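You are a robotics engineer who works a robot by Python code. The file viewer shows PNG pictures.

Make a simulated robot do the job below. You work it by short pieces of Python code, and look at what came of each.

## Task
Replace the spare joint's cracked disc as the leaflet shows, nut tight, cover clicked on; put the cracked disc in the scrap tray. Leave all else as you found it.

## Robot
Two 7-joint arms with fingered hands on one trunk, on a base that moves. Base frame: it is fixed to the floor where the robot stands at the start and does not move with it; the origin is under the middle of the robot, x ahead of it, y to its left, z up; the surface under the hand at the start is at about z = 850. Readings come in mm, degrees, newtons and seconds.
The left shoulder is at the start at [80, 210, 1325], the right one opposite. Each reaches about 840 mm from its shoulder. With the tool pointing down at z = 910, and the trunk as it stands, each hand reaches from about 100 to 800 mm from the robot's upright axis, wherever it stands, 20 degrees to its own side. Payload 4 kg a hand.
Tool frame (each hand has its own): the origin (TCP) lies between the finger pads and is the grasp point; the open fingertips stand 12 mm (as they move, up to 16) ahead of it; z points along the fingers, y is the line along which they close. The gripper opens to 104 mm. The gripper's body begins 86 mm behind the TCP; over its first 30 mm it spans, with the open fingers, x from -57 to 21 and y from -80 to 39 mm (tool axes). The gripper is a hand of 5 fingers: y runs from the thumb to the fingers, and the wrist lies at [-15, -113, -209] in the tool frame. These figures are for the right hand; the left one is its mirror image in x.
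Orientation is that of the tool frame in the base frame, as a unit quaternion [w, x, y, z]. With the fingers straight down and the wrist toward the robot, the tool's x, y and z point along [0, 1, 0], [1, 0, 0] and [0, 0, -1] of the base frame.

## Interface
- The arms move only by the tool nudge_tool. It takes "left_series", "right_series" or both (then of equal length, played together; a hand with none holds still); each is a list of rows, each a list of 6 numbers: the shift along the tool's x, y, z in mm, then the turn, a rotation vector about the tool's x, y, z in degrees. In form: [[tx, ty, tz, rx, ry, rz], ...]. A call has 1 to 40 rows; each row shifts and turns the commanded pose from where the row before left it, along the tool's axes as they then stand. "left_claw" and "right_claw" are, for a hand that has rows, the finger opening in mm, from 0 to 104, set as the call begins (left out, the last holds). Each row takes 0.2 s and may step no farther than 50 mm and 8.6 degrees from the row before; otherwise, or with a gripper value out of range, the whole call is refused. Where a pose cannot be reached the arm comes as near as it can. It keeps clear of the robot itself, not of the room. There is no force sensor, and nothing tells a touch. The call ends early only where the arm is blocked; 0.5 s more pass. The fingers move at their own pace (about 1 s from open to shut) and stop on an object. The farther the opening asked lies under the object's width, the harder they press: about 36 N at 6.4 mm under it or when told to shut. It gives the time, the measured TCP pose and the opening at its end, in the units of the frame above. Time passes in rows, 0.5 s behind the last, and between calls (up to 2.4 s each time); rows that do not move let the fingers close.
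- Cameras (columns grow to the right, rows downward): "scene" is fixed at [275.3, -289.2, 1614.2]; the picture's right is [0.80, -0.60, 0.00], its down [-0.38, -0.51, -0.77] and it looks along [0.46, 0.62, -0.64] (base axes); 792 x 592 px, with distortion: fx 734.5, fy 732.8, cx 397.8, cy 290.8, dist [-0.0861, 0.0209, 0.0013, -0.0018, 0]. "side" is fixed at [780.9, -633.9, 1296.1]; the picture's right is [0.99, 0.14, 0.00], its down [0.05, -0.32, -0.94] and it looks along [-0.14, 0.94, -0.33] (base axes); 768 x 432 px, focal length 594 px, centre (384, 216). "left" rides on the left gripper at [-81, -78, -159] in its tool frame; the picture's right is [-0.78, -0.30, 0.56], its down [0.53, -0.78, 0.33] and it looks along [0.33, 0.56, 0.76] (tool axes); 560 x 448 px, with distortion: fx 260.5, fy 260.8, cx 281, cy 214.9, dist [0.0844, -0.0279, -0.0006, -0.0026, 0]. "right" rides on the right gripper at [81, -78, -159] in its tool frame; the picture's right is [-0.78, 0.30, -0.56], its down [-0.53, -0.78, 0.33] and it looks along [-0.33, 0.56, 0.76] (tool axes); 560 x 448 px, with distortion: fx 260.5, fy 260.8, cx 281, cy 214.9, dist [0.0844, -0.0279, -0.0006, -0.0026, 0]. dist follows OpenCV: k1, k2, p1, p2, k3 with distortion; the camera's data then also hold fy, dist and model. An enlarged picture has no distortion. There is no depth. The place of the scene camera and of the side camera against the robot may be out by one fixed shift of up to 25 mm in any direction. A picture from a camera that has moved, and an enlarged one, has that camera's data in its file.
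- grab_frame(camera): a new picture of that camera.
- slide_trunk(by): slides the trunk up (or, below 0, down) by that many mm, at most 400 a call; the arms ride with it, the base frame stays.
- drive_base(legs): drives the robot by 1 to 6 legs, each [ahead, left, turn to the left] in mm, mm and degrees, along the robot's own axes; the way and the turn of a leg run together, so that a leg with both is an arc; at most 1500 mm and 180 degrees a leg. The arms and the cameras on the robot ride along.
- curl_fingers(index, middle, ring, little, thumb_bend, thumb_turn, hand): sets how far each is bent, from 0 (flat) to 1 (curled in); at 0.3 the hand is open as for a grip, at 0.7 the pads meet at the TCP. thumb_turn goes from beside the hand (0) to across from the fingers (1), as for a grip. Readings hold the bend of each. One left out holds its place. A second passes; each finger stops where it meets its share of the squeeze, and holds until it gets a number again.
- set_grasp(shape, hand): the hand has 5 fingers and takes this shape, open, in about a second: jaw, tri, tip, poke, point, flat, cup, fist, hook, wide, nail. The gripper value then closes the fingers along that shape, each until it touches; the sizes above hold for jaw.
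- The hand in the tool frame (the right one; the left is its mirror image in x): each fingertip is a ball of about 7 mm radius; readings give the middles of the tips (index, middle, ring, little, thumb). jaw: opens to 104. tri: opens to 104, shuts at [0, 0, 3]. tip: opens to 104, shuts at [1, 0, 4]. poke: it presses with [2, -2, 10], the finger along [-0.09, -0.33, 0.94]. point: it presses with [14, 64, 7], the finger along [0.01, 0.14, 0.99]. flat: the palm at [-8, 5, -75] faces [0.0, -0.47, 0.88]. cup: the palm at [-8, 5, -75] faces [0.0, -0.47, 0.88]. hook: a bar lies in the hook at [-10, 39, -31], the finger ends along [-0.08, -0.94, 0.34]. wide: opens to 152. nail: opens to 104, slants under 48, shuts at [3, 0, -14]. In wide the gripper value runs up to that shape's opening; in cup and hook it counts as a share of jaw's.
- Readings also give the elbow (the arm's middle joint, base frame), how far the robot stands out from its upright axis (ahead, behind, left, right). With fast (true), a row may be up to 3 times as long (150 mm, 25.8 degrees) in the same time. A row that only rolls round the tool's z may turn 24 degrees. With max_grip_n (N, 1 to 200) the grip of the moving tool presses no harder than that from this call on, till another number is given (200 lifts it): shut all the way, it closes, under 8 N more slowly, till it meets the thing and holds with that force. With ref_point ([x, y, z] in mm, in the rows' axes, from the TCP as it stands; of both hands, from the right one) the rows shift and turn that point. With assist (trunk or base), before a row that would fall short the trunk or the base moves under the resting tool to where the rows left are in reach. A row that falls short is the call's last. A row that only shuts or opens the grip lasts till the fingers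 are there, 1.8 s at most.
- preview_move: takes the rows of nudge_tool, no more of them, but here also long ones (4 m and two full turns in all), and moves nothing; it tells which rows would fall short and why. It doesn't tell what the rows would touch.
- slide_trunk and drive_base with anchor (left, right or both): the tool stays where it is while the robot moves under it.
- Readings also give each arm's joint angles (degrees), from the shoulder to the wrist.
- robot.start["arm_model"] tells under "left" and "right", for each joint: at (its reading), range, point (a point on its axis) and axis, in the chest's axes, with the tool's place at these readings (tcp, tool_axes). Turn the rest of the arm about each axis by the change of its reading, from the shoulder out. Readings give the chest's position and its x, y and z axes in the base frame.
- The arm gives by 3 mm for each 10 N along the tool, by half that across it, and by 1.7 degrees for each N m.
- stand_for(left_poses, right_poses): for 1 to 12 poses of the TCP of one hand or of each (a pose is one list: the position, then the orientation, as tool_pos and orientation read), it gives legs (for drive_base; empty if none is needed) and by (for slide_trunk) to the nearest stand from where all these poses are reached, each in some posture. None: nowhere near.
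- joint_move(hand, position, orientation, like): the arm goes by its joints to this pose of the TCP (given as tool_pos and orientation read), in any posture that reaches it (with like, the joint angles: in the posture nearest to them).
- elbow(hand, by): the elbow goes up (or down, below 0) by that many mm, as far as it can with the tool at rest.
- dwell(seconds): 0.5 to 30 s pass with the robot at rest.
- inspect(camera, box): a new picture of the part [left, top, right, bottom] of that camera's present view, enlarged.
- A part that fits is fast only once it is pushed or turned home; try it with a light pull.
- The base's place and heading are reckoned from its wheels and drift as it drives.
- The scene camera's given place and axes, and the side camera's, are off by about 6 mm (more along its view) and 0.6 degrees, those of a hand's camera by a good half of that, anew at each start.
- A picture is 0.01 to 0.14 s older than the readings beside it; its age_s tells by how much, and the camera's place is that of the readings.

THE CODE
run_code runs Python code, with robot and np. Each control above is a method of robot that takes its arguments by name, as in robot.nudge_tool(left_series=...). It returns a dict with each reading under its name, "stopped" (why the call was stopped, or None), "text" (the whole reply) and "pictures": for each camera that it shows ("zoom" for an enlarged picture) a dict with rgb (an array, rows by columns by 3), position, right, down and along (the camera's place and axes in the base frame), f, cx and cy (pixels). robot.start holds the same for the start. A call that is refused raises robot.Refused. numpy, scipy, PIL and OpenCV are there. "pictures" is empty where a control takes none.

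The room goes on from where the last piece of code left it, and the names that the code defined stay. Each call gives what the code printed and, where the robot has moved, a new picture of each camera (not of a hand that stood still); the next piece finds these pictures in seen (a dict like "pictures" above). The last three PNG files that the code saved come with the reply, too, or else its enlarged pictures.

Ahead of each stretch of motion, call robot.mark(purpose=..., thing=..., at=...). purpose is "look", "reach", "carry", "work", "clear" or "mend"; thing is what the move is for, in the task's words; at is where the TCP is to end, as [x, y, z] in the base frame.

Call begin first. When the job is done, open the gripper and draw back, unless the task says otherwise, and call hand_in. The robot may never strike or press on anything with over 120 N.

Request:
begin()

```text
The code runs in /workdir/runs/start0.
time_s: 0.0
left_tool_pos: [406.4, 256.3, 1104.4]
left_orientation: [-0.001, 0.707, 0.707, -0.001]
left_width: 103.9
left_shape: jaw
left_bend: [0.3, 0.3, 0.3, 0.3, 0.3, 0.97]
left_fingertips: [[-5.1, 57.8, 3.5], [11.3, 59.8, 3.6], [28.0, 60.5, -0.3], [42.5, 57.0, -18.6], [-0.1, -59.0, 1.9]]
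left_joint angles: [25.1, 22.6, -9.9, 129.8, 14.0, -115.0, -4.6]
left_elbow: [165.8, 252.5, 1041.2]
right_tool_pos: [544.8, -144.5, 1097.9]
right_orientation: [-0.001, 0.707, 0.707, 0.0]
right_width: 103.7
right_shape: jaw
right_bend: [0.3, 0.3, 0.3, 0.3, 0.3, 0.97]
right_fingertips: [[6.8, 58.4, 3.2], [-10.7, 59.0, 3.9], [-27.7, 58.7, -0.1], [-42.6, 57.5, -18.5], [-0.2, -58.8, 2.0]]
right_joint angles: [-35.6, 42.6, 36.6, 100.8, -23.0, -96.2, -12.3]
right_elbow: [231.0, -85.8, 1093.5]
trunk travel left (down, up): [-700.0, 140.0]
robot x, y, heading: [0.5, -1.0, 0.0]
stands out: [620.0, 270.0, 319.0, 299.0]
chest position: [2.0, 1.1, 1324.6]
chest axes: [[1.0, 0.0, -0.0023], [0.0, 1.0, -0.0006], [0.0023, 0.0006, 1.0]]
at 0 s; pictures: scene, right, left, side
```

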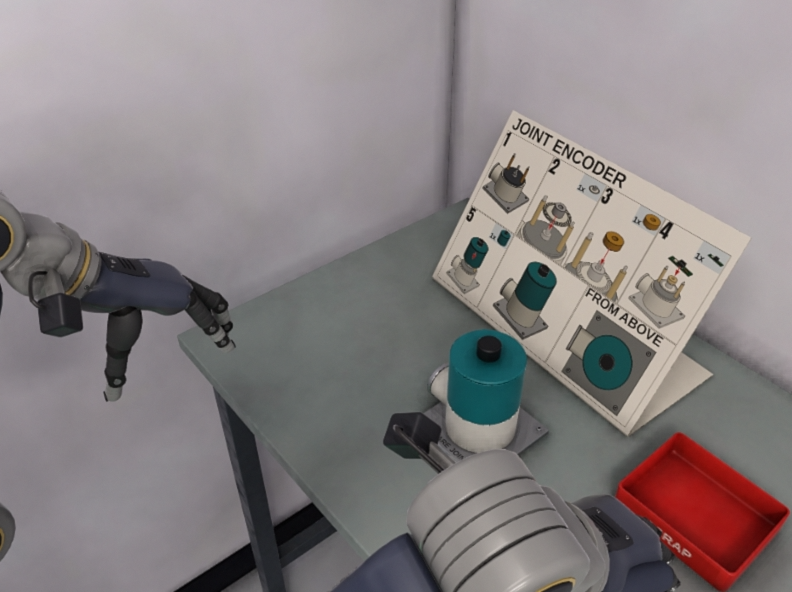

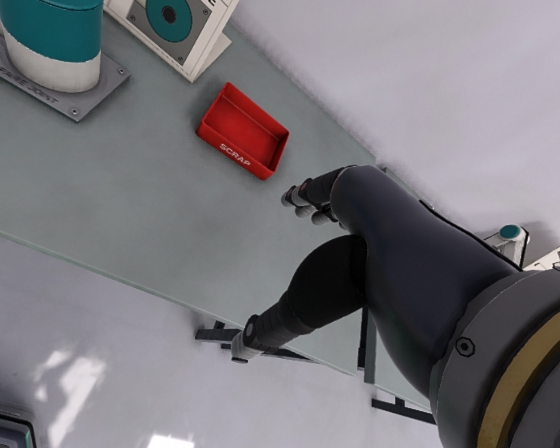

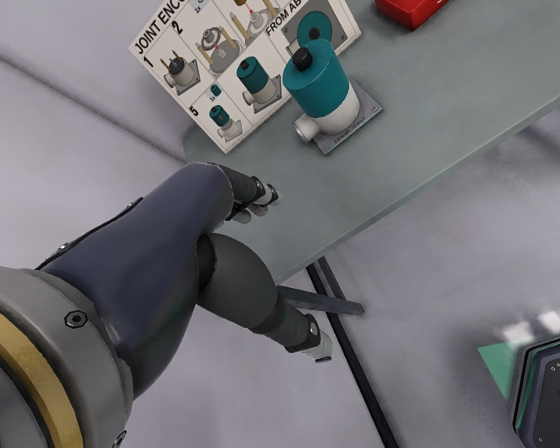

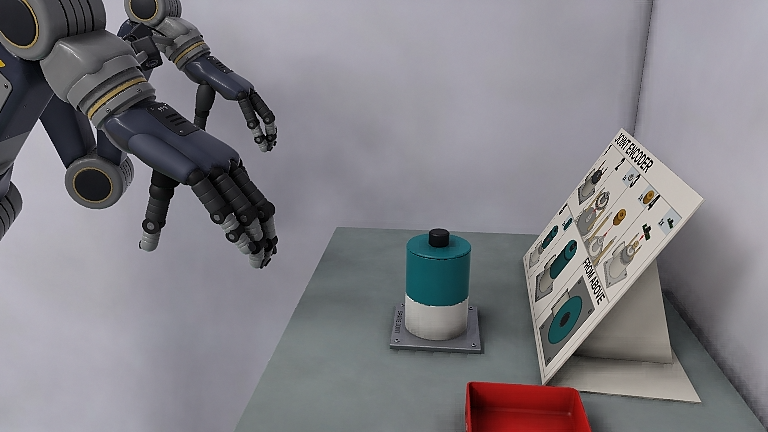

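```python
from PIL import Image
import cv2
def save(p,name,scale=1):
    im=Image.fromarray(np.asarray(p['rgb']).astype(np.uint8))
    if scale!=1: im=im.resize((int(im.width*scale),int(im.height*scale)),Image.LANCZOS)
    im.save(name)
print(robot.start.keys())
print(robot.start['arm_model'])
r=robot.inspect(camera='scene',box=[430,100,760,440]); 
print(r['text']); print({k:v for k,v in r['pictures']['zoom'].items() if k!='rgb'}, r['pictures']['zoom']['rgb'].shape)
save(r['pictures']['zoom'],'a.png')
r=robot.inspect(camera='scene',box=[470,120,610,270]); save(r['pictures']['zoom'],'b.png')
r=robot.inspect(camera='scene',box=[560,180,740,340]); save(r['pictures']['zoom'],'c.png')
```

```text
dict_keys(['stopped', 'text', 'time_s', 'left_tool_pos', 'left_orientation', 'left_width', 'left_shape', 'left_bend', 'left_fingertips', 'left_joint angles', 'left_elbow', 'right_tool_pos', 'right_orientation', 'right_width', 'right_shape', 'right_bend', 'right_fingertips', 'right_joint angles', 'right_elbow', 'trunk travel left (down, up)', 'robot x, y, heading', 'stands out', 'chest position', 'chest axes', 'pictures', 'arm_model'])
{'left': {'at': [25.13, 22.62, -9.88, 129.79, 13.95, -115.03, -4.62], 'range': [[-107.0, 107.0], [-66.0, 124.0], [-147.0, 147.0], [2.0, 147.0], [-164.0, 164.0], [-115.0, 115.0], [-172.0, 172.0]], 'point': [[76.8, 209.2, 70.4], [76.9, 209.2, 0.4], [108.5, 224.0, -82.6], [164.1, 253.8, -283.9], [191.8, 255.3, -189.8], [286.4, 270.0, -9.7], [328.7, 270.1, -65.4]], 'axis': [[-0.0023, -0.0006, 1.0], [0.4247, -0.9053, 0.0005], [-0.3504, -0.1639, 0.9222], [0.2752, -0.9591, -0.0659], [-0.4636, -0.0724, -0.8831], [0.064, -0.9968, 0.0481], [-0.6046, -0.0004, 0.7965]], 'slides': [False, False, False, False, False, False, False], 'tcp': [400.6, 255.1, -218.5], 'tool_axes':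 [[0.0001, 1.0, 0.0006], [1.0, -0.0001, 0.0035], [0.0035, 0.0006, -1.0]]}, 'right': {'at': [-35.62, 42.65, 36.6, 100.75, -23.05, -96.2, -12.3], 'range': [[-107.0, 107.0], [-66.0, 124.0], [-147.0, 147.0], [2.0, 147.0], [-164.0, 164.0], [-115.0, 115.0], [-172.0, 172.0]], 'point': [[76.8, -210.8, 70.2], [76.9, -210.8, 0.2], [126.6, -175.2, -65.9], [226.1, -89.4, -231.0], [280.2, -117.1, -154.0], [424.7, -160.4, -16.7], [467.1, -160.3, -72.4]], 'axis': [[0.0023, 0.0006, -1.0], [0.5824, -0.8129, 0.0009], [0.5524, 0.395, -0.734], [0.112, -0.9078, -0.4042], [0.7085, -0.2123, 0.6731], [-0.1697, -0.9769, -0.1295], [0.6046, 0.0005, -0.7966]], 'slides': [False, False, False, False, False, False, False], 'tcp': [538.9, -145.2, -225.5], 'tool_axes': [[0.0001, 1.0, 0.0007], [1.0, -0.0001, 0.0035], [0.0035, 0.0007, -1.0]]}}
1.68 times; it has an f, cx and cy of its own
{'position': array([ 275.3, -289.2, 1614.2]), 'right': array([ 0.8022, -0.597 ,  0.    ]), 'down': array([-0.382 , -0.5132, -0.7686]), 'along': array([ 0.4589,  0.6166, -0.6398]), 'f': 1231.9, 'cx': 78.8, 'cy': 330.8, 'age_s': 0.052} (588, 792, 3)
at 0 s; pictures: a.png, b.png, c.png
```

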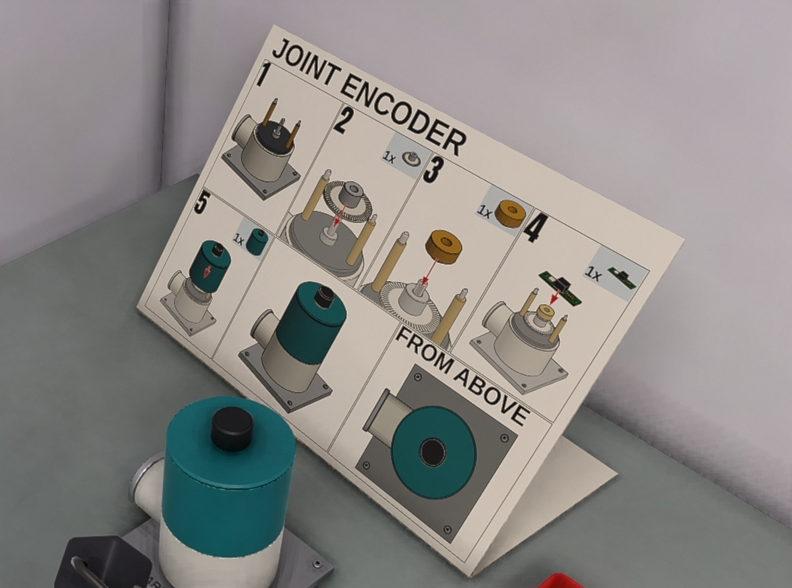

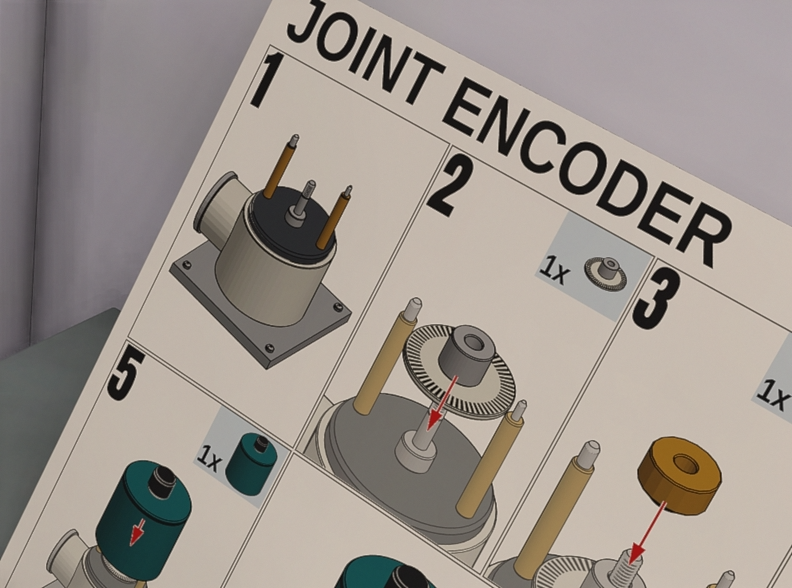

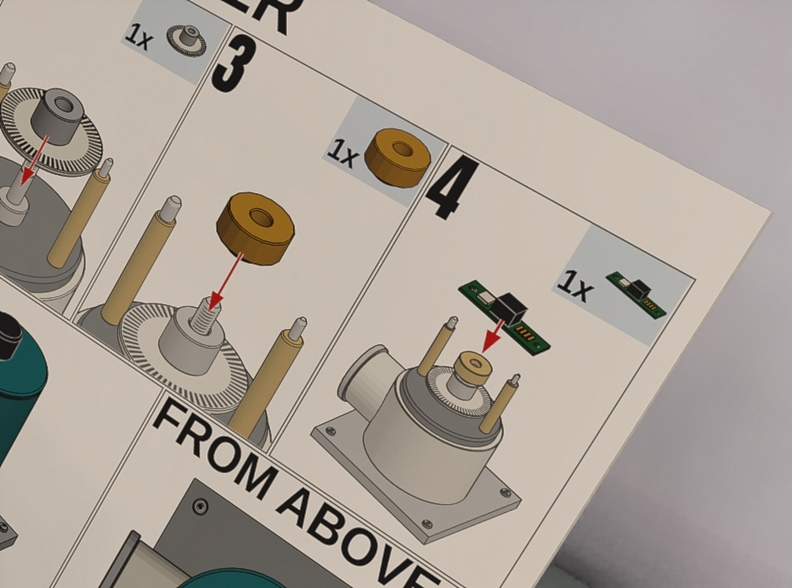

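```python
r=robot.inspect(camera='right',box=[420,170,560,300]); save(r['pictures']['zoom'],'a.png')
r=robot.inspect(camera='side',box=[340,200,540,380]); save(r['pictures']['zoom'],'b.png')
r=robot.inspect(camera='scene',box=[400,310,570,480]); save(r['pictures']['zoom'],'c.png')
```

```text
at 0 s; pictures: a.png, b.png, c.png
```

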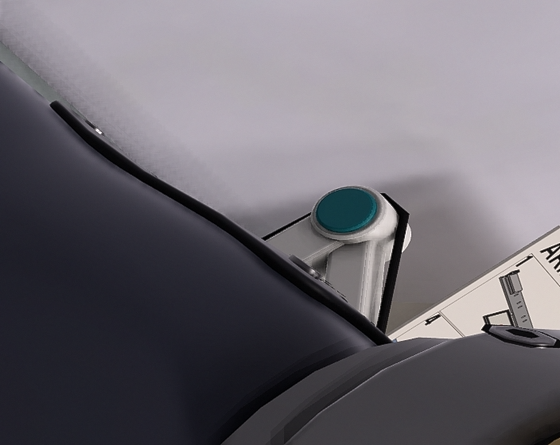

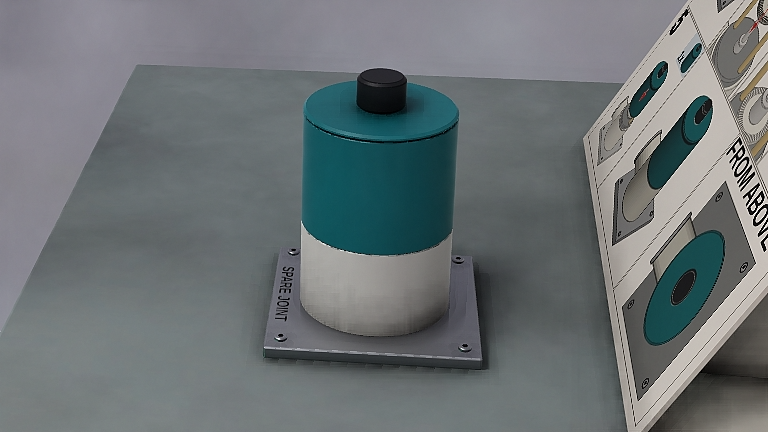

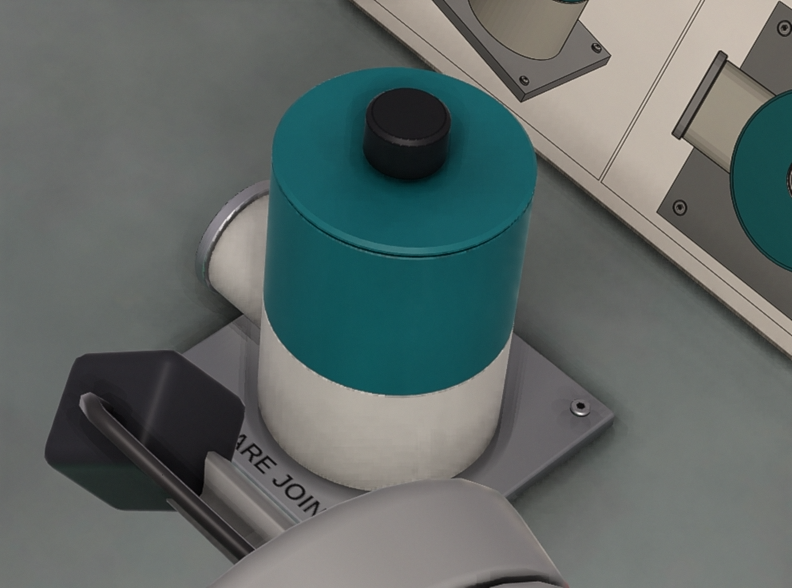

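```python
from scipy.spatial.transform import Rotation as Rot
def q2R(q): return Rot.from_quat([q[1],q[2],q[3],q[0]]).as_matrix()
def R2q(R):
    x=Rot.from_matrix(R).as_quat(); return [x[3],x[0],x[1],x[2]]
def camR(p): return np.array([p['right'],p['down'],p['along']],float)
def ray(p,u,v):
    fx=p['f']; fy=p.get('fy',fx)
    if 'dist' in p and p['dist'] is not None:
        K=np.array([[fx,0,p['cx']],[0,fy,p['cy']],[0,0,1.]])
        x=cv2.undistortPoints(np.array([[[u,v]]],float),K,np.array(p['dist'],float))[0,0]
    else: x=[(u-p['cx'])/fx,(v-p['cy'])/fy]
    d=camR(p).T@np.array([x[0],x[1],1.]); return np.array(p['position'],float),d/np.linalg.norm(d)
def onz(p,u,v,z):
    o,d=ray(p,u,v); return o+d*(z-o[2])/d[2]
def proj(p,X):
    X=np.atleast_2d(np.array(X,float)); c=(X-np.array(p['position']))@camR(p).T
    fx=p['f']; fy=p.get('fy',fx)
    K=np.array([[fx,0,p['cx']],[0,fy,p['cy']],[0,0,1.]])
    D=np.array(p['dist'],float) if p.get('dist') is not None else np.zeros(5)
    uv,_=cv2.projectPoints(c,np.zeros(3),np.zeros(3),K,D); return uv[:,0,:].squeeze()
def tri(*obs):
    A=np.zeros((3,3));b=np.zeros(3);rs=[]
    for p,u,v in obs:
        o,d=ray(p,u,v);M=np.eye(3)-np.outer(d,d);A+=M;b+=M@o;rs.append((o,M))
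    X=np.linalg.solve(A,b); return X,[round(float(np.linalg.norm(M@(X-o))),1) for o,M in rs]
np.set_printoptions(precision=1,suppress=True,linewidth=150)
S0=robot.start['pictures']
for k,p in S0.items(): print(k,{a:b for a,b in p.items() if a!='rgb'})
print('knob top',tri((S0['scene'],489,343),(S0['side'],439,232),(S0['left'],301,55)))
print('tray',tri((S0['scene'],679,433),(S0['right'],228,83)))
for uv in [(510,232),(385,168),(444,216),(365,372),(0,235)]:
    print(uv,onz(S0['right'],*uv,850))
r=robot.inspect(camera='right',box=[340,130,480,250]); save(r['pictures']['zoom'],'a.png')
r=robot.inspect(camera='right',box=[0,0,300,240]); save(r['pictures']['zoom'],'b.png')
r=robot.inspect(camera='left',box=[120,0,440,240]); save(r['pictures']['zoom'],'c.png')
```

```text
scene {'position': array([ 275.3, -289.2, 1614.2]), 'right': array([ 0.8, -0.6,  0. ]), 'down': array([-0.4, -0.5, -0.8]), 'along': array([ 0.5,  0.6, -0.6]), 'f': 734.5, 'cx': 397.8, 'cy': 290.8, 'fy': 732.8, 'dist': array([-0.1,  0. ,  0. , -0. ,  0. ]), 'model': 'radial', 'age_s': 0.052}
right {'position': array([ 467.8,  -61.3, 1255.5]), 'right': array([ 0.3, -0.8,  0.6]), 'down': array([-0.8, -0.5, -0.3]), 'along': array([ 0.6, -0.3, -0.8]), 'f': 260.5, 'cx': 281.0, 'cy': 214.9, 'fy': 260.8, 'dist': array([ 0.1, -0. , -0. , -0. ,  0. ]), 'model': 'radial', 'age_s': 0.024}
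left {'position': array([ 328.2,  175.4, 1263. ]), 'right': array([-0.3, -0.8, -0.6]), 'down': array([-0.8,  0.5, -0.3]), 'along': array([ 0.6,  0.3, -0.8]), 'f': 260.5, 'cx': 281.0, 'cy': 214.9, 'fy': 260.8, 'dist': array([ 0.1, -0. , -0. , -0. ,  0. ]), 'model': 'radial', 'age_s': 0.032}
side {'position': array([ 780.9, -633.9, 1296.1]), 'right': array([1. , 0.1, 0. ]), 'down': array([ 0. , -0.3, -0.9]), 'along': array([-0.1,  0.9, -0.3]), 'f': 593.5, 'cx': 384.0, 'cy': 216.0, 'age_s': 0.039}
knob top (array([ 745.2,  156.2, 1003.2]), [1.9, 3.4, 5.0])
tray (array([927.8, -21.1, 879.5]), [6.3, 6.3])
(510, 232) [ 1453.5 -1393.3   850. ]
(385, 168) [1148.4 -518.9  850. ]
(444, 216) [1172.5 -839.7  850. ]
(365, 372) [ 568.7 -524.3  850. ]
(0, 235) [527.2  62.6 850. ]
at 0 s; pictures: a.png, b.png, c.png
```

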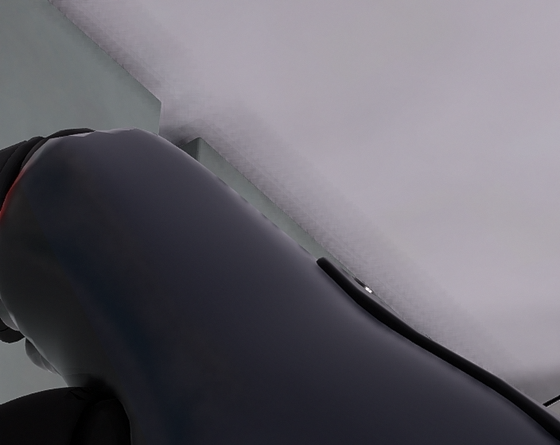

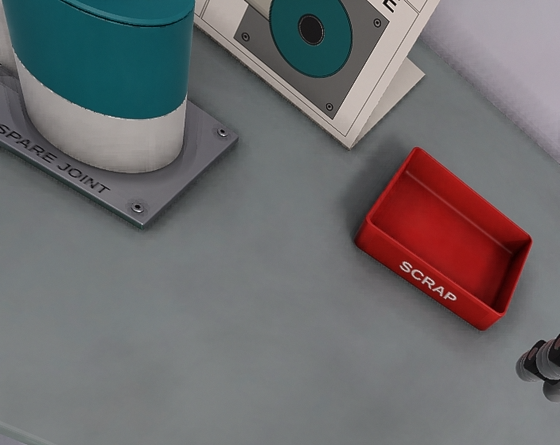

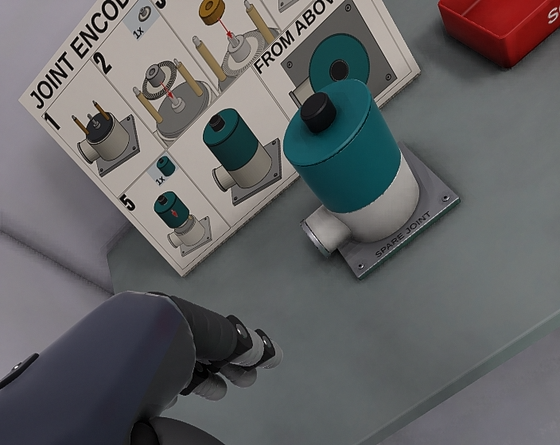

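```python
def topmap(p,z,x0,x1,y0,y1,s):
    xs=np.arange(x1,x0,-s); ys=np.arange(y1,y0,-s)
    X,Y=np.meshgrid(xs,ys,indexing='ij')
    P=np.stack([X.ravel(),Y.ravel(),np.full(X.size,z)],1)
    c=(P-np.array(p['position']))@camR(p).T
    x=c[:,0]/c[:,2];y=c[:,1]/c[:,2]
    ok=(c[:,2]>0)&(x*x+y*y<2.2)
    if p.get('dist') is not None:
        k1,k2,p1,p2,k3=p['dist'];r2=x*x+y*y;f=1+k1*r2+k2*r2*r2
        x,y=x*f+2*p1*x*y+p2*(r2+2*x*x),y*f+p1*(r2+2*y*y)+2*p2*x*y
    u=np.where(ok,p['f']*x+p['cx'],-10);v=np.where(ok,p.get('fy',p['f'])*y+p['cy'],-10)
    return cv2.remap(np.asarray(p['rgb']).astype(np.uint8),u.reshape(X.shape).astype(np.float32),v.reshape(X.shape).astype(np.float32),cv2.INTER_CUBIC)
ims=[topmap(S0[k],850,400,1250,-1100,600,2) for k in ['right','scene','left','side']]
Image.fromarray(np.vstack([np.hstack(ims[:2]),np.hstack(ims[2:])])).save('a.png')
```

```text
at 0 s; pictures: a.png
```

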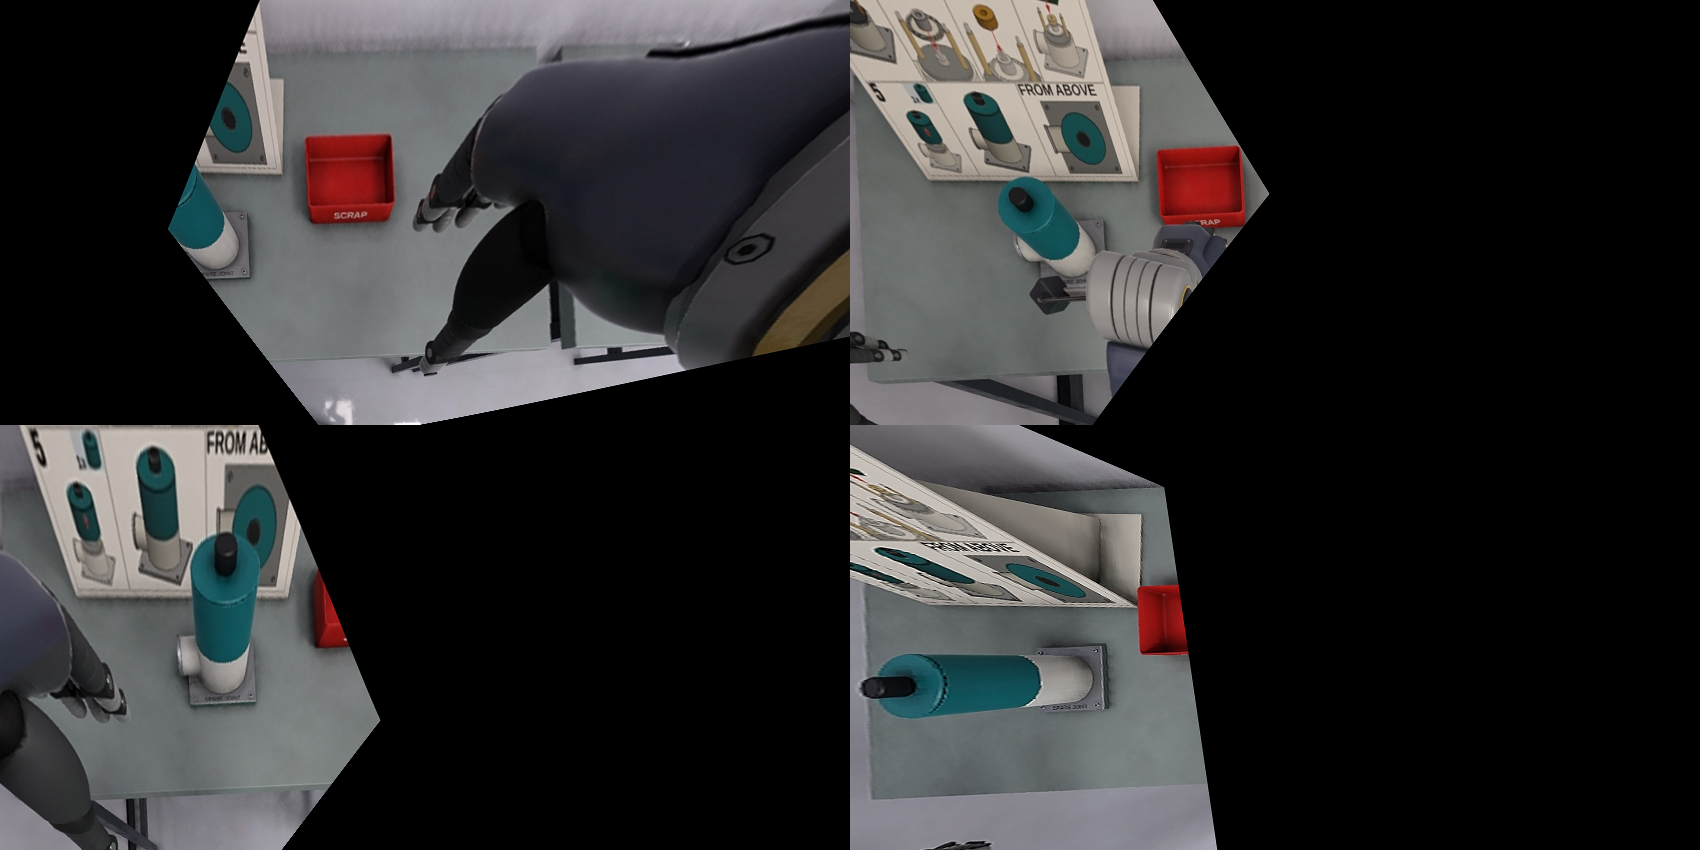

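```python
last=dict(robot.start)
LOG=[]
def upd(r):
    global last
    for k,v in r.items():
        if k not in('pictures',): last[k]=v
    LOG.append({k:v for k,v in r.items() if k not in('pictures','text')})
    return r
def P(h): return np.array(last[h+'_tool_pos'],float)
def Rm(h): return q2R(last[h+'_orientation'])
R0=np.array([[0,1,0],[1,0,0],[0,0,-1.]]).T
def Rz(a): return Rot.from_euler('z',a,degrees=True).as_matrix()
def Rdown(yaw=0,pitch=0,roll=0):
    # yaw about base z (ccw +); pitch about tool x ; roll about tool y
    return Rz(yaw)@R0@Rot.from_euler('x',pitch,degrees=True).as_matrix()@Rot.from_euler('y',roll,degrees=True).as_matrix()
def poses2rows(ps):
    rows=[]
    for (p0,Ra),(p1,Rb) in zip(ps[:-1],ps[1:]):
        rows.append([float(x) for x in list(Ra.T@(p1-p0))+list(np.degrees(Rot.from_matrix(Ra.T@Rb).as_rotvec()))])
    return rows
def seg(a,b,n):
    (p0,Ra),(p1,Rb)=a,b; w=Rot.from_matrix(Ra.T@Rb).as_rotvec()
    return [(p0+(p1-p0)*t,Ra@Rot.from_rotvec(w*t).as_matrix()) for t in np.arange(1,n+1)/n]
def plan(h,wps,start=None):
    # wps: list of (pos,R or None,step_mm[,step_deg])
    ps=[start if start is not None else (P(h),Rm(h))]
    for w in wps:
        p=np.array(w[0],float); R=ps[-1][1] if w[1] is None else w[1]
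        st=w[2] if len(w)>2 else 35; sd=w[3] if len(w)>3 else 7.5
        d=np.linalg.norm(p-ps[-1][0]); a=np.degrees(Rot.from_matrix(ps[-1][1].T@R).magnitude())
        n=max(1,int(np.ceil(max(d/st,a/sd)-1e-6)))
        ps+=seg(ps[-1],(p,R),n)
    return ps
def show(r=None,hs=('left','right')):
    r=r or last
    print('t',r['time_s'],'stopped',r.get('stopped'))
    for h in hs:
        R=q2R(r[h+'_orientation']); 
        yaw=np.degrees(np.arctan2(R[1,1],R[0,1]))
        print(h,np.array(r[h+'_tool_pos']),'yaw %.1f'%yaw,'z',np.round(R[:,2],3).tolist(),'w',r[h+'_width'],r[h+'_shape'],'q',r[h+'_joint angles'])
def go(h,wps,claw=None,start=None,**kw):
    rows=poses2rows(plan(h,wps,start)); a={h+'_series':rows}
    if claw is not None: a[h+'_claw']=claw
    r=upd(robot.nudge_tool(**a,**kw)); show(r,(h,)); return r
def prev(h,wps,start=None):
    rows=poses2rows(plan(h,wps,start)); r=robot.preview_move(**{h+'_series':rows}); print(len(rows),r['text'][:700]); return r
tgt=[500,-260,1110]
r=prev('right',[(tgt,Rdown(-50))])
```

```text
7 every row is in reach
right fingertips at the last pose, as now bent (base frame): [[540.0, -301.0, 1107.0], [528.0, -312.0, 1106.0], [515.0, -323.0, 1110.0], [502.0, -331.0, 1129.0], [460.0, -215.0, 1107.0]]
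at 0 s; pictures: scene, side
```

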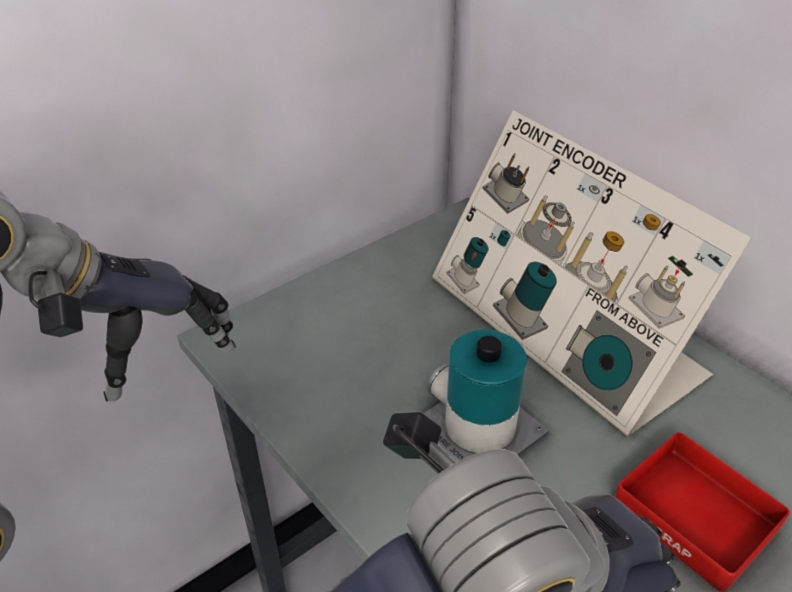

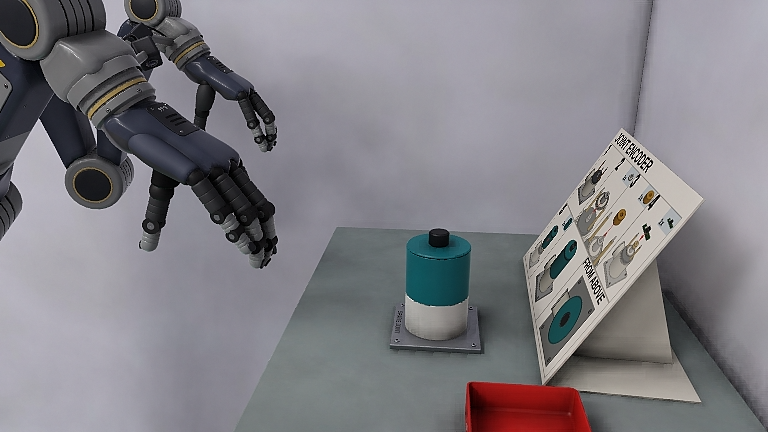

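```python
robot.mark(purpose='look',thing='new disc',at=tgt)
r=go('right',[(tgt,Rdown(-50))])
print(r['pictures'].keys())
```

```text
t 2.0 stopped None
right [ 500.3 -259.3 1108.1] yaw -49.9 z [0.003, -0.003, -1.0] w 103.7 jaw q [-33.4, 42.5, 37.3, 105.3, -51.7, -100.8, 18.9]
dict_keys([])
at 2 s; pictures: scene, right, side
```

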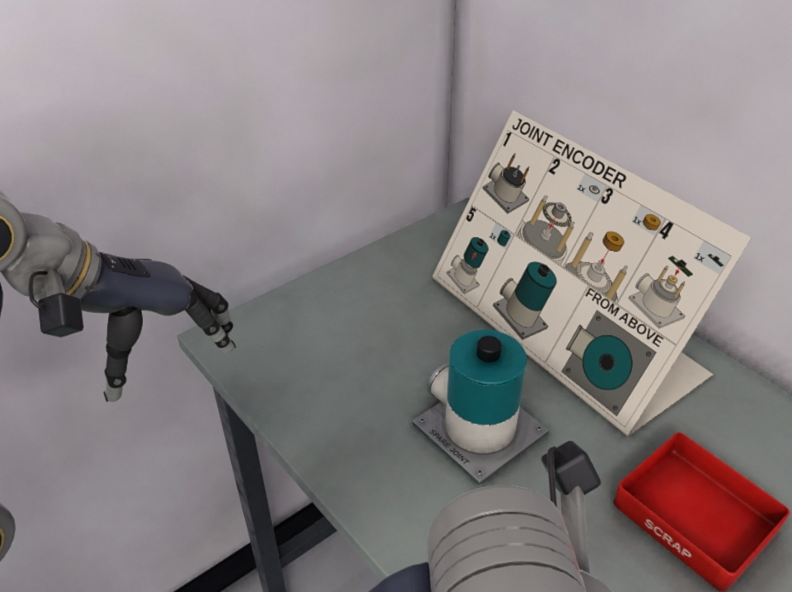

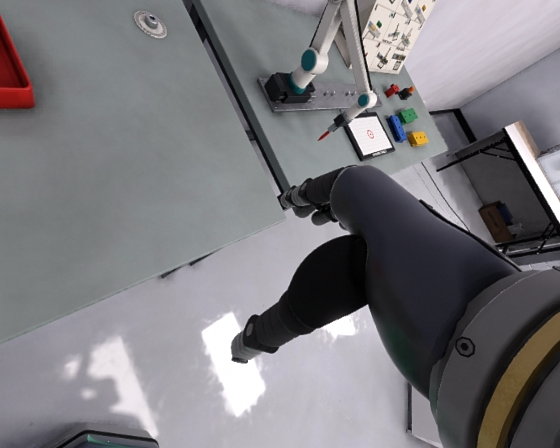

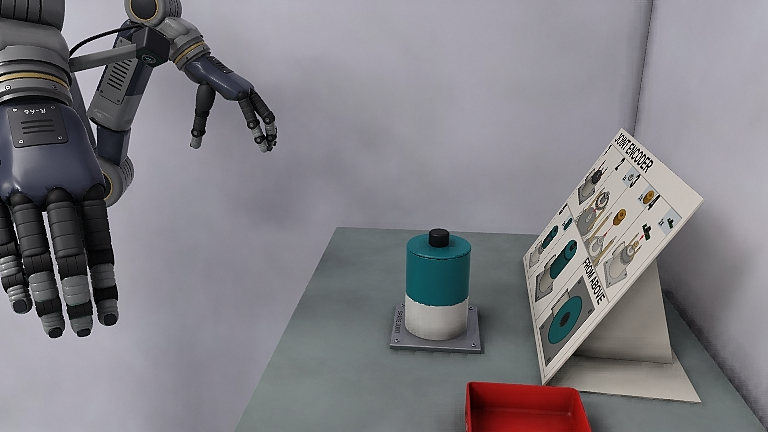

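```python
S1=dict(seen)
print(onz(S1['right'],150,24,852))
r=robot.inspect(camera='right',box=[105,0,198,74]); Zd=r['pictures']['zoom']; save(Zd,'a.png')
r=robot.inspect(camera='scene',box=[400,320,570,490]); Zs=r['pictures']['zoom']; save(Zs,'b.png')
r=robot.inspect(camera='side',box=[370,220,500,360]); Zi=r['pictures']['zoom']; save(Zi,'c.png')
```

```text
[1001.4 -391.9  852. ]
at 2 s; pictures: a.png, b.png, c.png
```

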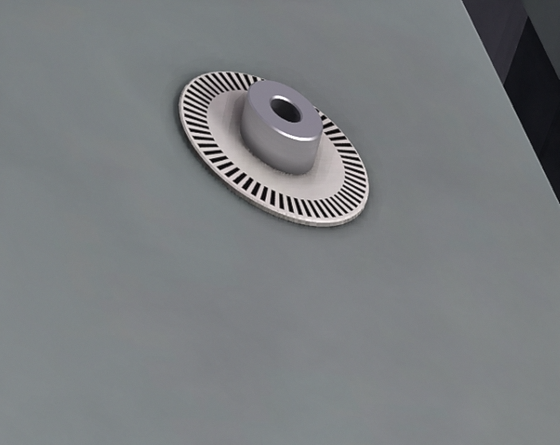

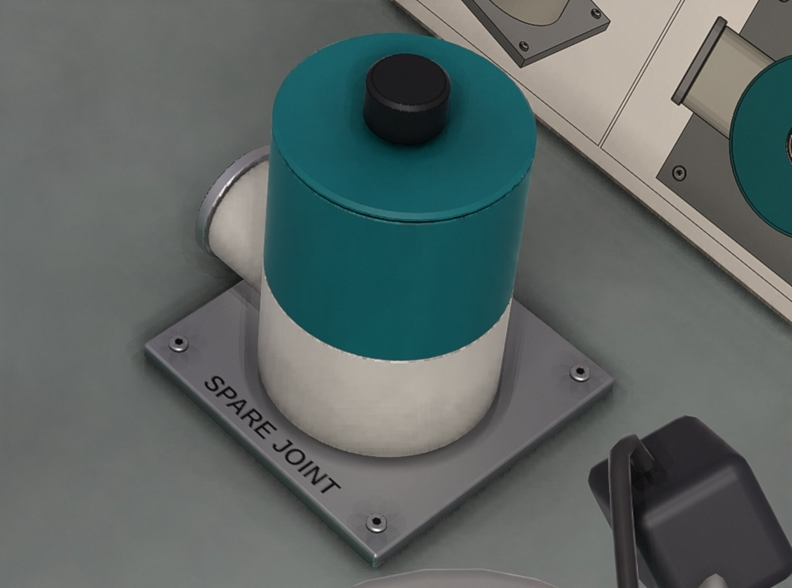

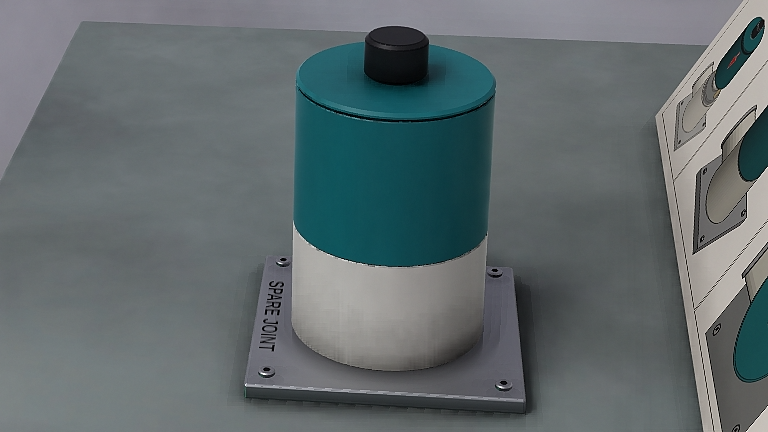

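```python
for n,a,b in [('bolt FR',(376,521),(266,370)),('bolt FL',(178,342),(283,259)),('bolt BR',(580,371),(504,383)),('knob',(408,78),(397,35))]:
    print(n,tri((Zs,*a),(Zi,*b)))
print('edge',[onz(S1['right'],*uv,850) for uv in [(0,342),(150,277),(284,221)]],[onz(S1['scene'],*uv,850) for uv in [(178,337),(367,555)]])
print('floor bars scene',[onz(S1['scene'],*uv,40) for uv in [(180,588),(310,508),(325,522)]])
print('floor bars right0',[onz(S0['right'],*uv,40) for uv in [(197,335),(300,355),(373,403),(430,420)]])
print('floor bars left0',[onz(S0['left'],*uv,40) for uv in [(313,262),(340,320),(392,445),(360,312)]])
print('base',[onz(S1['right'],*uv,250) for uv in [(85,425),(157,432)]])
print('disc',onz(Zd,274,147,852),[onz(Zd,*uv,852) for uv in [(181,95),(367,200)]])
q=lambda yaw:R2q(Rdown(yaw))
r=robot.stand_for(left_poses=[[745,156,1000]+q(-20),[745,156,1130]+q(-20),[745,156,940]+q(-20),[700,330,930]+q(0)],right_poses=[[745,156,930]+q(40),[1001,-392,865]+q(-10),[880,-100,900]+q(0)])
print(r['text'])
ims=[topmap(p[k],30,-200,1250,-900,900,3) for p,k in [(S0,'right'),(S0,'scene'),(S0,'left'),(S1,'right')]]
Image.fromarray(np.vstack([np.hstack(ims[:2]),np.hstack(ims[2:])])).save('a.png')
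```

```text
bolt FR (array([691.6,  97.7, 854.7]), [1.0, 1.0])
bolt FL (array([686.3, 208.2, 853.9]), [1.3, 1.3])
bolt BR (array([800.3, 102.1, 855.4]), [0.2, 0.2])
knob (array([ 744.7,  157. , 1000.8]), [0.4, 0.4])
edge [array([539.4, -89.1, 850. ]), array([ 546.7, -232.5,  850. ]), array([ 556. , -499.8,  850. ])] [array([489.7, 558.6, 850. ]), array([513. ,  88.8, 850. ])]
floor bars scene [array([372.4, 672.5,  40. ]), array([725.2, 680.1,  40. ]), array([733.7, 624.1,  40. ])]
floor bars right0 [array([ 594. , -432.1,   40. ]), array([ 695.8, -972.9,   40. ]), array([  645.5, -1533.9,    40. ]), array([  701. , -2061.5,    40. ])]
floor bars left0 [array([847.5, 637. ,  40. ]), array([543.1, 624.1,  40. ]), array([114.8, 626.7,  40. ]), array([538.2, 523.3,  40. ])]
base [array([ 296.1, -104.3,  250. ]), array([ 168.4, -241.6,  250. ])]
disc [1000.9 -392.6  852. ] [array([1014.8, -369.3,  852. ]), array([ 986., -417.,  852.])]
legs: [[375.0, -75.0, 0.0]]
by: -100.0
at 2 s; pictures: scene, side, a.png
```

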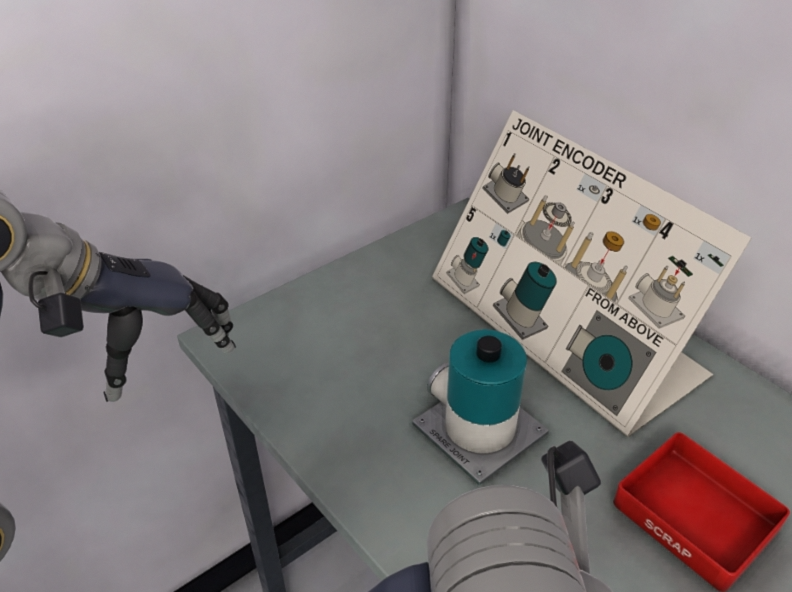

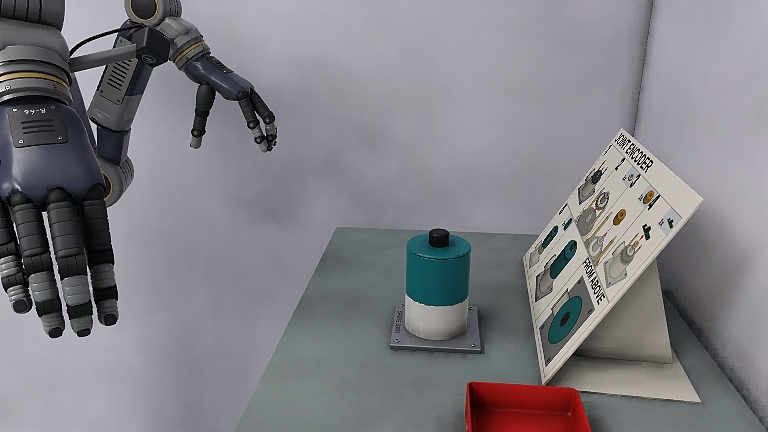

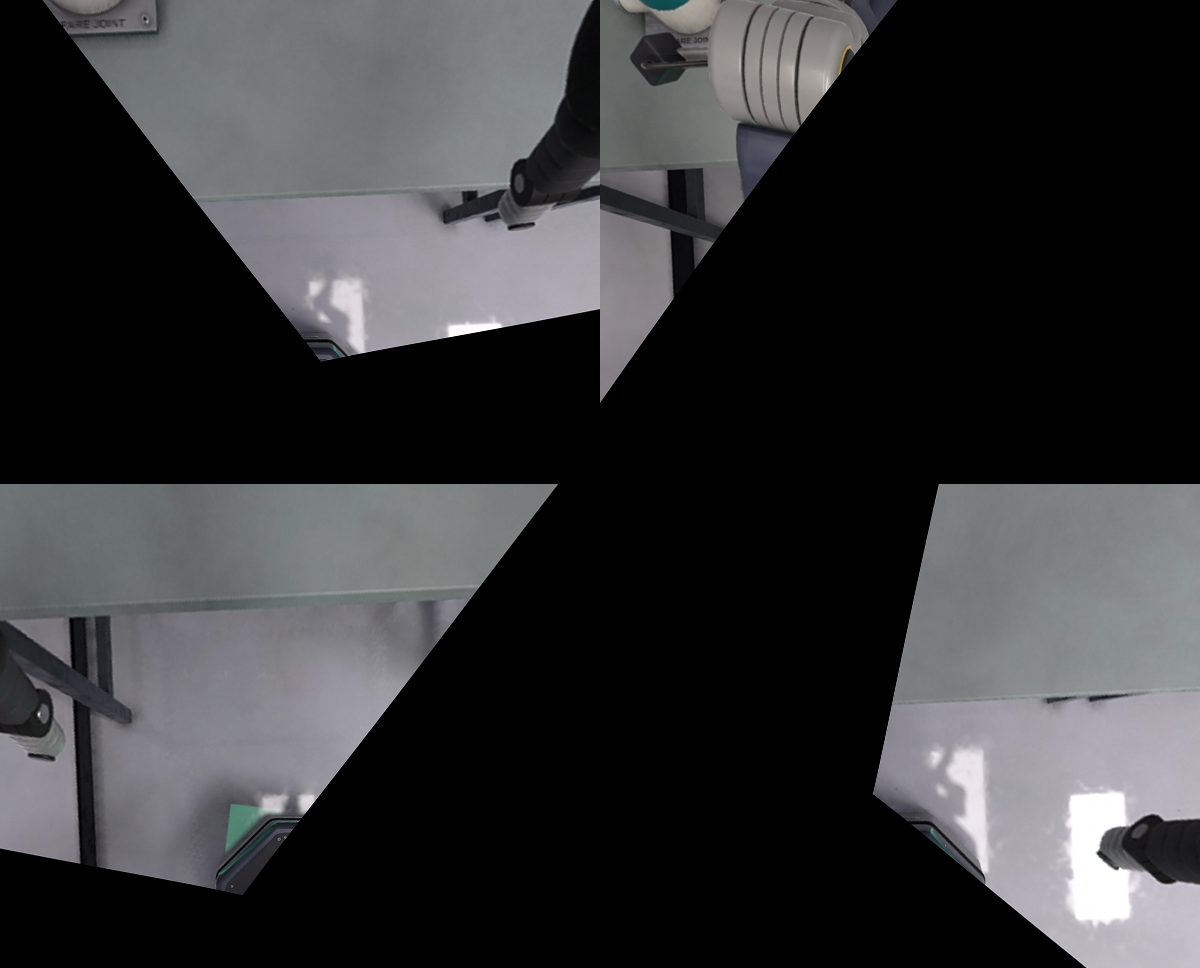

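```python
from scipy.optimize import least_squares
AM=robot.start['arm_model']
def fk(h,q):
    m=AM[h]; T=np.eye(4); pts=[]
    for i in range(7):
        a=np.array(m['axis'][i]);a/=np.linalg.norm(a);p=np.array(m['point'][i])
        pts.append((T@np.r_[p,1])[:3])
        R=Rot.from_rotvec(a*np.radians(q[i]-m['at'][i])).as_matrix()
        M=np.eye(4);M[:3,:3]=R;M[:3,3]=p-R@p;T=T@M
    return (T@np.r_[m['tcp'],1])[:3],T[:3,:3]@np.array(m['tool_axes']).T,pts
def ik(h,p,R,stand,q0=None,w=0.02):
    x,y,hd,tz=stand; Rb=Rz(hd); c=np.array([x,y,1324.6+tz])
    pl=Rb.T@(np.array(p,float)-c); Rl=Rb.T@R
    rg=np.array(AM[h]['range']); mid=rg.mean(1); half=(rg[:,1]-rg[:,0])/2
    q0=np.array(AM[h]['at'] if q0 is None else q0); q0=np.clip(q0,rg[:,0]+1,rg[:,1]-1)
    def f(q):
        pp,RR,_=fk(h,q)
        return np.r_[pp-pl,300*Rot.from_matrix(Rl.T@RR).as_rotvec(),2*((q-mid)/half)**4,w*(q-q0)*0.2]
    s=least_squares(f,q0,bounds=(rg[:,0],rg[:,1])); e=np.linalg.norm(f(s.x)[:6])
    el=Rb@fk(h,s.x)[2][3]+c
    return s.x,e,el
for st in [(260,-30,0,0),(260,-30,0,80),(240,-30,12,0)]:
    print('stand',st)
    for h,p,yaw in [('left',[745,156,995],-10),('left',[745,156,1110],-10),('left',[745,156,950],40),('left',[745,156,950],-80),('left',[700,340,930],10),('right',[745,156,930],45),('right',[745,156,1000],45),('right',[870,-100,900],10)]:
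        q_,e,el=ik(h,p,Rdown(yaw),st); print('  ',h,p,yaw,q_,round(e,1),el)
    for tz in (-100,-160,-220):
        q_,e,el=ik('right',[1001,-392,862],Rdown(-10),st[:3]+(tz,)); print('  disc',tz,q_,round(e,1),el)
```

```text
stand (260, -30, 0, 0)
   left [745, 156, 995] -10 [ 52.2  24.8 -61.7 107.5  19.1 -81.    8.2] 0.0 [ 395.5  282.9 1048.9]
   left [745, 156, 1110] -10 [ 57.7  76.  -82.  112.7  54.9 -75.2  43.4] 0.0 [ 475.5  435.4 1250.2]
   left [745, 156, 950] 40 [-53.9  18.5  47.3  98.1 -38.8 -82.4  40.2] 0.0 [ 374.2  104.3 1036.2]
   left [745, 156, 950] -80 [ 53.4  51.7 -76.9  76.8  83.3 -75.2 -65.8] 0.0 [ 460.3  378.  1136.1]
   left [700, 340, 930] 10 [ 36.9   6.7  -5.2 101.8  13.9 -74.  -21.2] 0.0 [ 348.6  189.9 1024.7]
   right [745, 156, 930] 45 [-50.1  37.2  14.4  62.4  -3.4 -62.1  -8.7] 0.0 [ 439.9 -110.2 1074.2]
   right [745, 156, 1000] 45 [-51.8  41.9  16.7  69.4  -5.6 -73.3  -9.6] 0.0 [ 448.   -90.6 1089.1]
   right [870, -100, 900] 10 [-36.5  36.2  40.1  64.1 -16.  -56.7 -10.7] 0.0 [ 462.3 -132.2 1073.9]
  disc -100 [ 10.4  68.4  34.8  15.5 -24.7 -45.  -12.9] 0.1 [ 607.6 -278.4 1099.4]
  disc -160 [  7.4  70.1  35.9  25.4 -24.8 -55.2 -14.7] 0.0 [ 613.  -264.6 1048.1]
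  disc -220 [  6.   74.6  37.1  29.6 -27.  -62.7 -15.2] 0.0 [ 621.8 -258.5 1010.1]
stand (260, -30, 0, 80)
   left [745, 156, 995] -10 [ 20.    7.  -19.6  98.8   8.8 -69.  -10.2] 0.0 [ 352.   191.9 1104.9]
   left [745, 156, 1110] -10 [ 59.9  51.3 -82.8 110.   35.5 -76.1  31.1] 0.0 [ 436.6  390.7 1215.9]
   left [745, 156, 950] 40 [ -9.1   8.9  -7.1  87.5 -29.9 -76.   58.4] 0.0 [ 364.4  177.7 1105.6]
   left [745, 156, 950] -80 [ 49.2  40.4 -69.3  66.2  73.7 -73.6 -77.1] 0.0 [ 446.7  334.8 1172.3]
   left [700, 340, 930] 10 [ 33.2   2.7  -1.1  90.   15.3 -58.9 -26. ] 0.0 [ 332.6  176.6 1104.3]
   right [745, 156, 930] 45 [-50.   35.5  16.4  49.6  -3.4 -47.6 -10.1] 0.0 [ 435.2 -115.4 1149.7]
   right [745, 156, 1000] 45 [-50.1  36.7  14.4  61.1  -3.3 -60.4  -8.7] 0.0 [ 438.9 -111.8 1153. ]
   right [870, -100, 900] 10 [-32.4  34.4  38.2  49.7 -15.2 -42.2  -9.3] 0.0 [ 463.  -146.2 1148.7]
  disc -100 [ 10.4  68.4  34.8  15.5 -24.7 -45.  -12.9] 0.1 [ 607.6 -278.4 1099.4]
  disc -160 [  7.4  70.1  35.9  25.4 -24.8 -55.2 -14.7] 0.0 [ 613.  -264.6 1048.1]
  disc -220 [  6.   74.6  37.1  29.6 -27.  -62.7 -15.2] 0.0 [ 621.8 -258.5 1010.1]
stand (240, -30, 12, 0)
   left [745, 156, 995] -10 [ 31.3  40.2 -63.7  93.1  26.7 -73.9  17.7] 0.0 [ 396.1  332.2 1090.7]
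   left [745, 156, 1110] -10 [ 35.3  74.3 -77.3  97.8  53.8 -74.4  37.3] 0.0 [ 452.5  415.5 1240.5]
   left [745, 156, 950] 40 [-52.   29.2  36.8  83.1 -41.8 -78.3  40.6] 0.0 [ 366.2   96.7 1055.4]
   left [745, 156, 950] -80 [ 26.2  55.6 -66.7  58.7  84.1 -75.5 -71.2] 0.0 [ 451.9  355.6 1149.7]
   left [700, 340, 930] 10 [ 29.2  17.  -20.5  90.9  12.4 -70.5  -9.9] 0.0 [ 320.2  242.2 1032.8]
   right [745, 156, 930] 45 [-46.3  32.8  26.2  71.2  -6.2 -64.8 -12.8] 0.0 [ 429.4  -90.  1063. ]
   right [745, 156, 1000] 45 [-52.6  40.3  36.   77.9 -12.7 -75.5 -17.7] 0.0 [ 426.9  -50.7 1085.8]
   right [870, -100, 900] 10 [-28.6  32.7  46.5  71.4 -14.1 -59.  -15.2] 0.0 [ 464.4 -110.9 1065.1]
  disc -100 [ 20.8  63.7  39.1  26.9 -22.6 -50.1 -20.3] 0.0 [ 620.3 -247.7 1078.5]
  disc -160 [ 18.1  67.   41.4  34.5 -25.1 -59.1 -21.3] 0.0 [ 629.6 -235.6 1034.3]
  disc -220 [ 16.3  72.6  44.9  38.  -30.  -65.9 -22.2] 0.0 [ 641.7 -226.9 1002.3]
at 2 s; pictures: none, as the robot has not moved
```

```python
robot.mark(purpose='reach',thing='cover',at=[666,211,1104])
r=upd(robot.drive_base(legs=[[260,-45,0]])); print(r['text'])
r=upd(robot.set_grasp(shape='tri',hand='left')); print(r['left_fingertips'],r['left_bend'])
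```

```text
time_s: 4.7
left_tool_pos: [667.7, 208.7, 1103.2]
left_orientation: [-0.001, 0.708, 0.706, 0.0]
left_width: 103.9
left_shape: jaw
left_bend: [0.3, 0.3, 0.3, 0.3, 0.3, 0.97]
left_fingertips: [[-5.1, 57.8, 3.5], [11.3, 59.8, 3.6], [28.0, 60.5, -0.3], [42.5, 57.0, -18.6], [-0.1, -59.0, 1.9]]
left_joint angles: [25.1, 22.6, -9.9, 129.7, 14.0, -115.1, -4.6]
left_elbow: [427.9, 202.9, 1041.9]
right_tool_pos: [759.1, -307.6, 1108.3]
right_orientation: [0.0, 0.94, 0.342, 0.001]
right_width: 103.7
right_shape: jaw
right_bend: [0.3, 0.3, 0.3, 0.3, 0.3, 0.97]
right_fingertips: [[6.8, 58.4, 3.2], [-10.7, 59.0, 3.9], [-27.7, 58.7, -0.1], [-42.6, 57.5, -18.5], [-0.2, -58.8, 2.0]]
right_joint angles: [-33.4, 42.6, 37.3, 105.3, -51.8, -101.0, 18.9]
right_elbow: [493.4, -141.9, 1093.9]
trunk travel left (down, up): [-700.0, 140.0]
robot x, y, heading: [260.7, -47.0, -0.3]
stands out: [553.0, 270.0, 319.0, 342.0]
chest position: [263.6, -45.3, 1325.1]
chest axes: [[1.0, -0.0035, -0.0026], [0.0035, 1.0, -0.0004], [0.0026, 0.0003, 1.0]]
[[-8.6, 58.4, 3.0], [8.7, 58.5, 4.2], [24.8, -7.5, -50.6], [37.4, -8.5, -54.6], [-0.1, -59.0, 1.9]] [0.31, 0.3, 0.92, 0.92, 0.3, 0.97]
at 6 s; pictures: scene, right, left, side
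```

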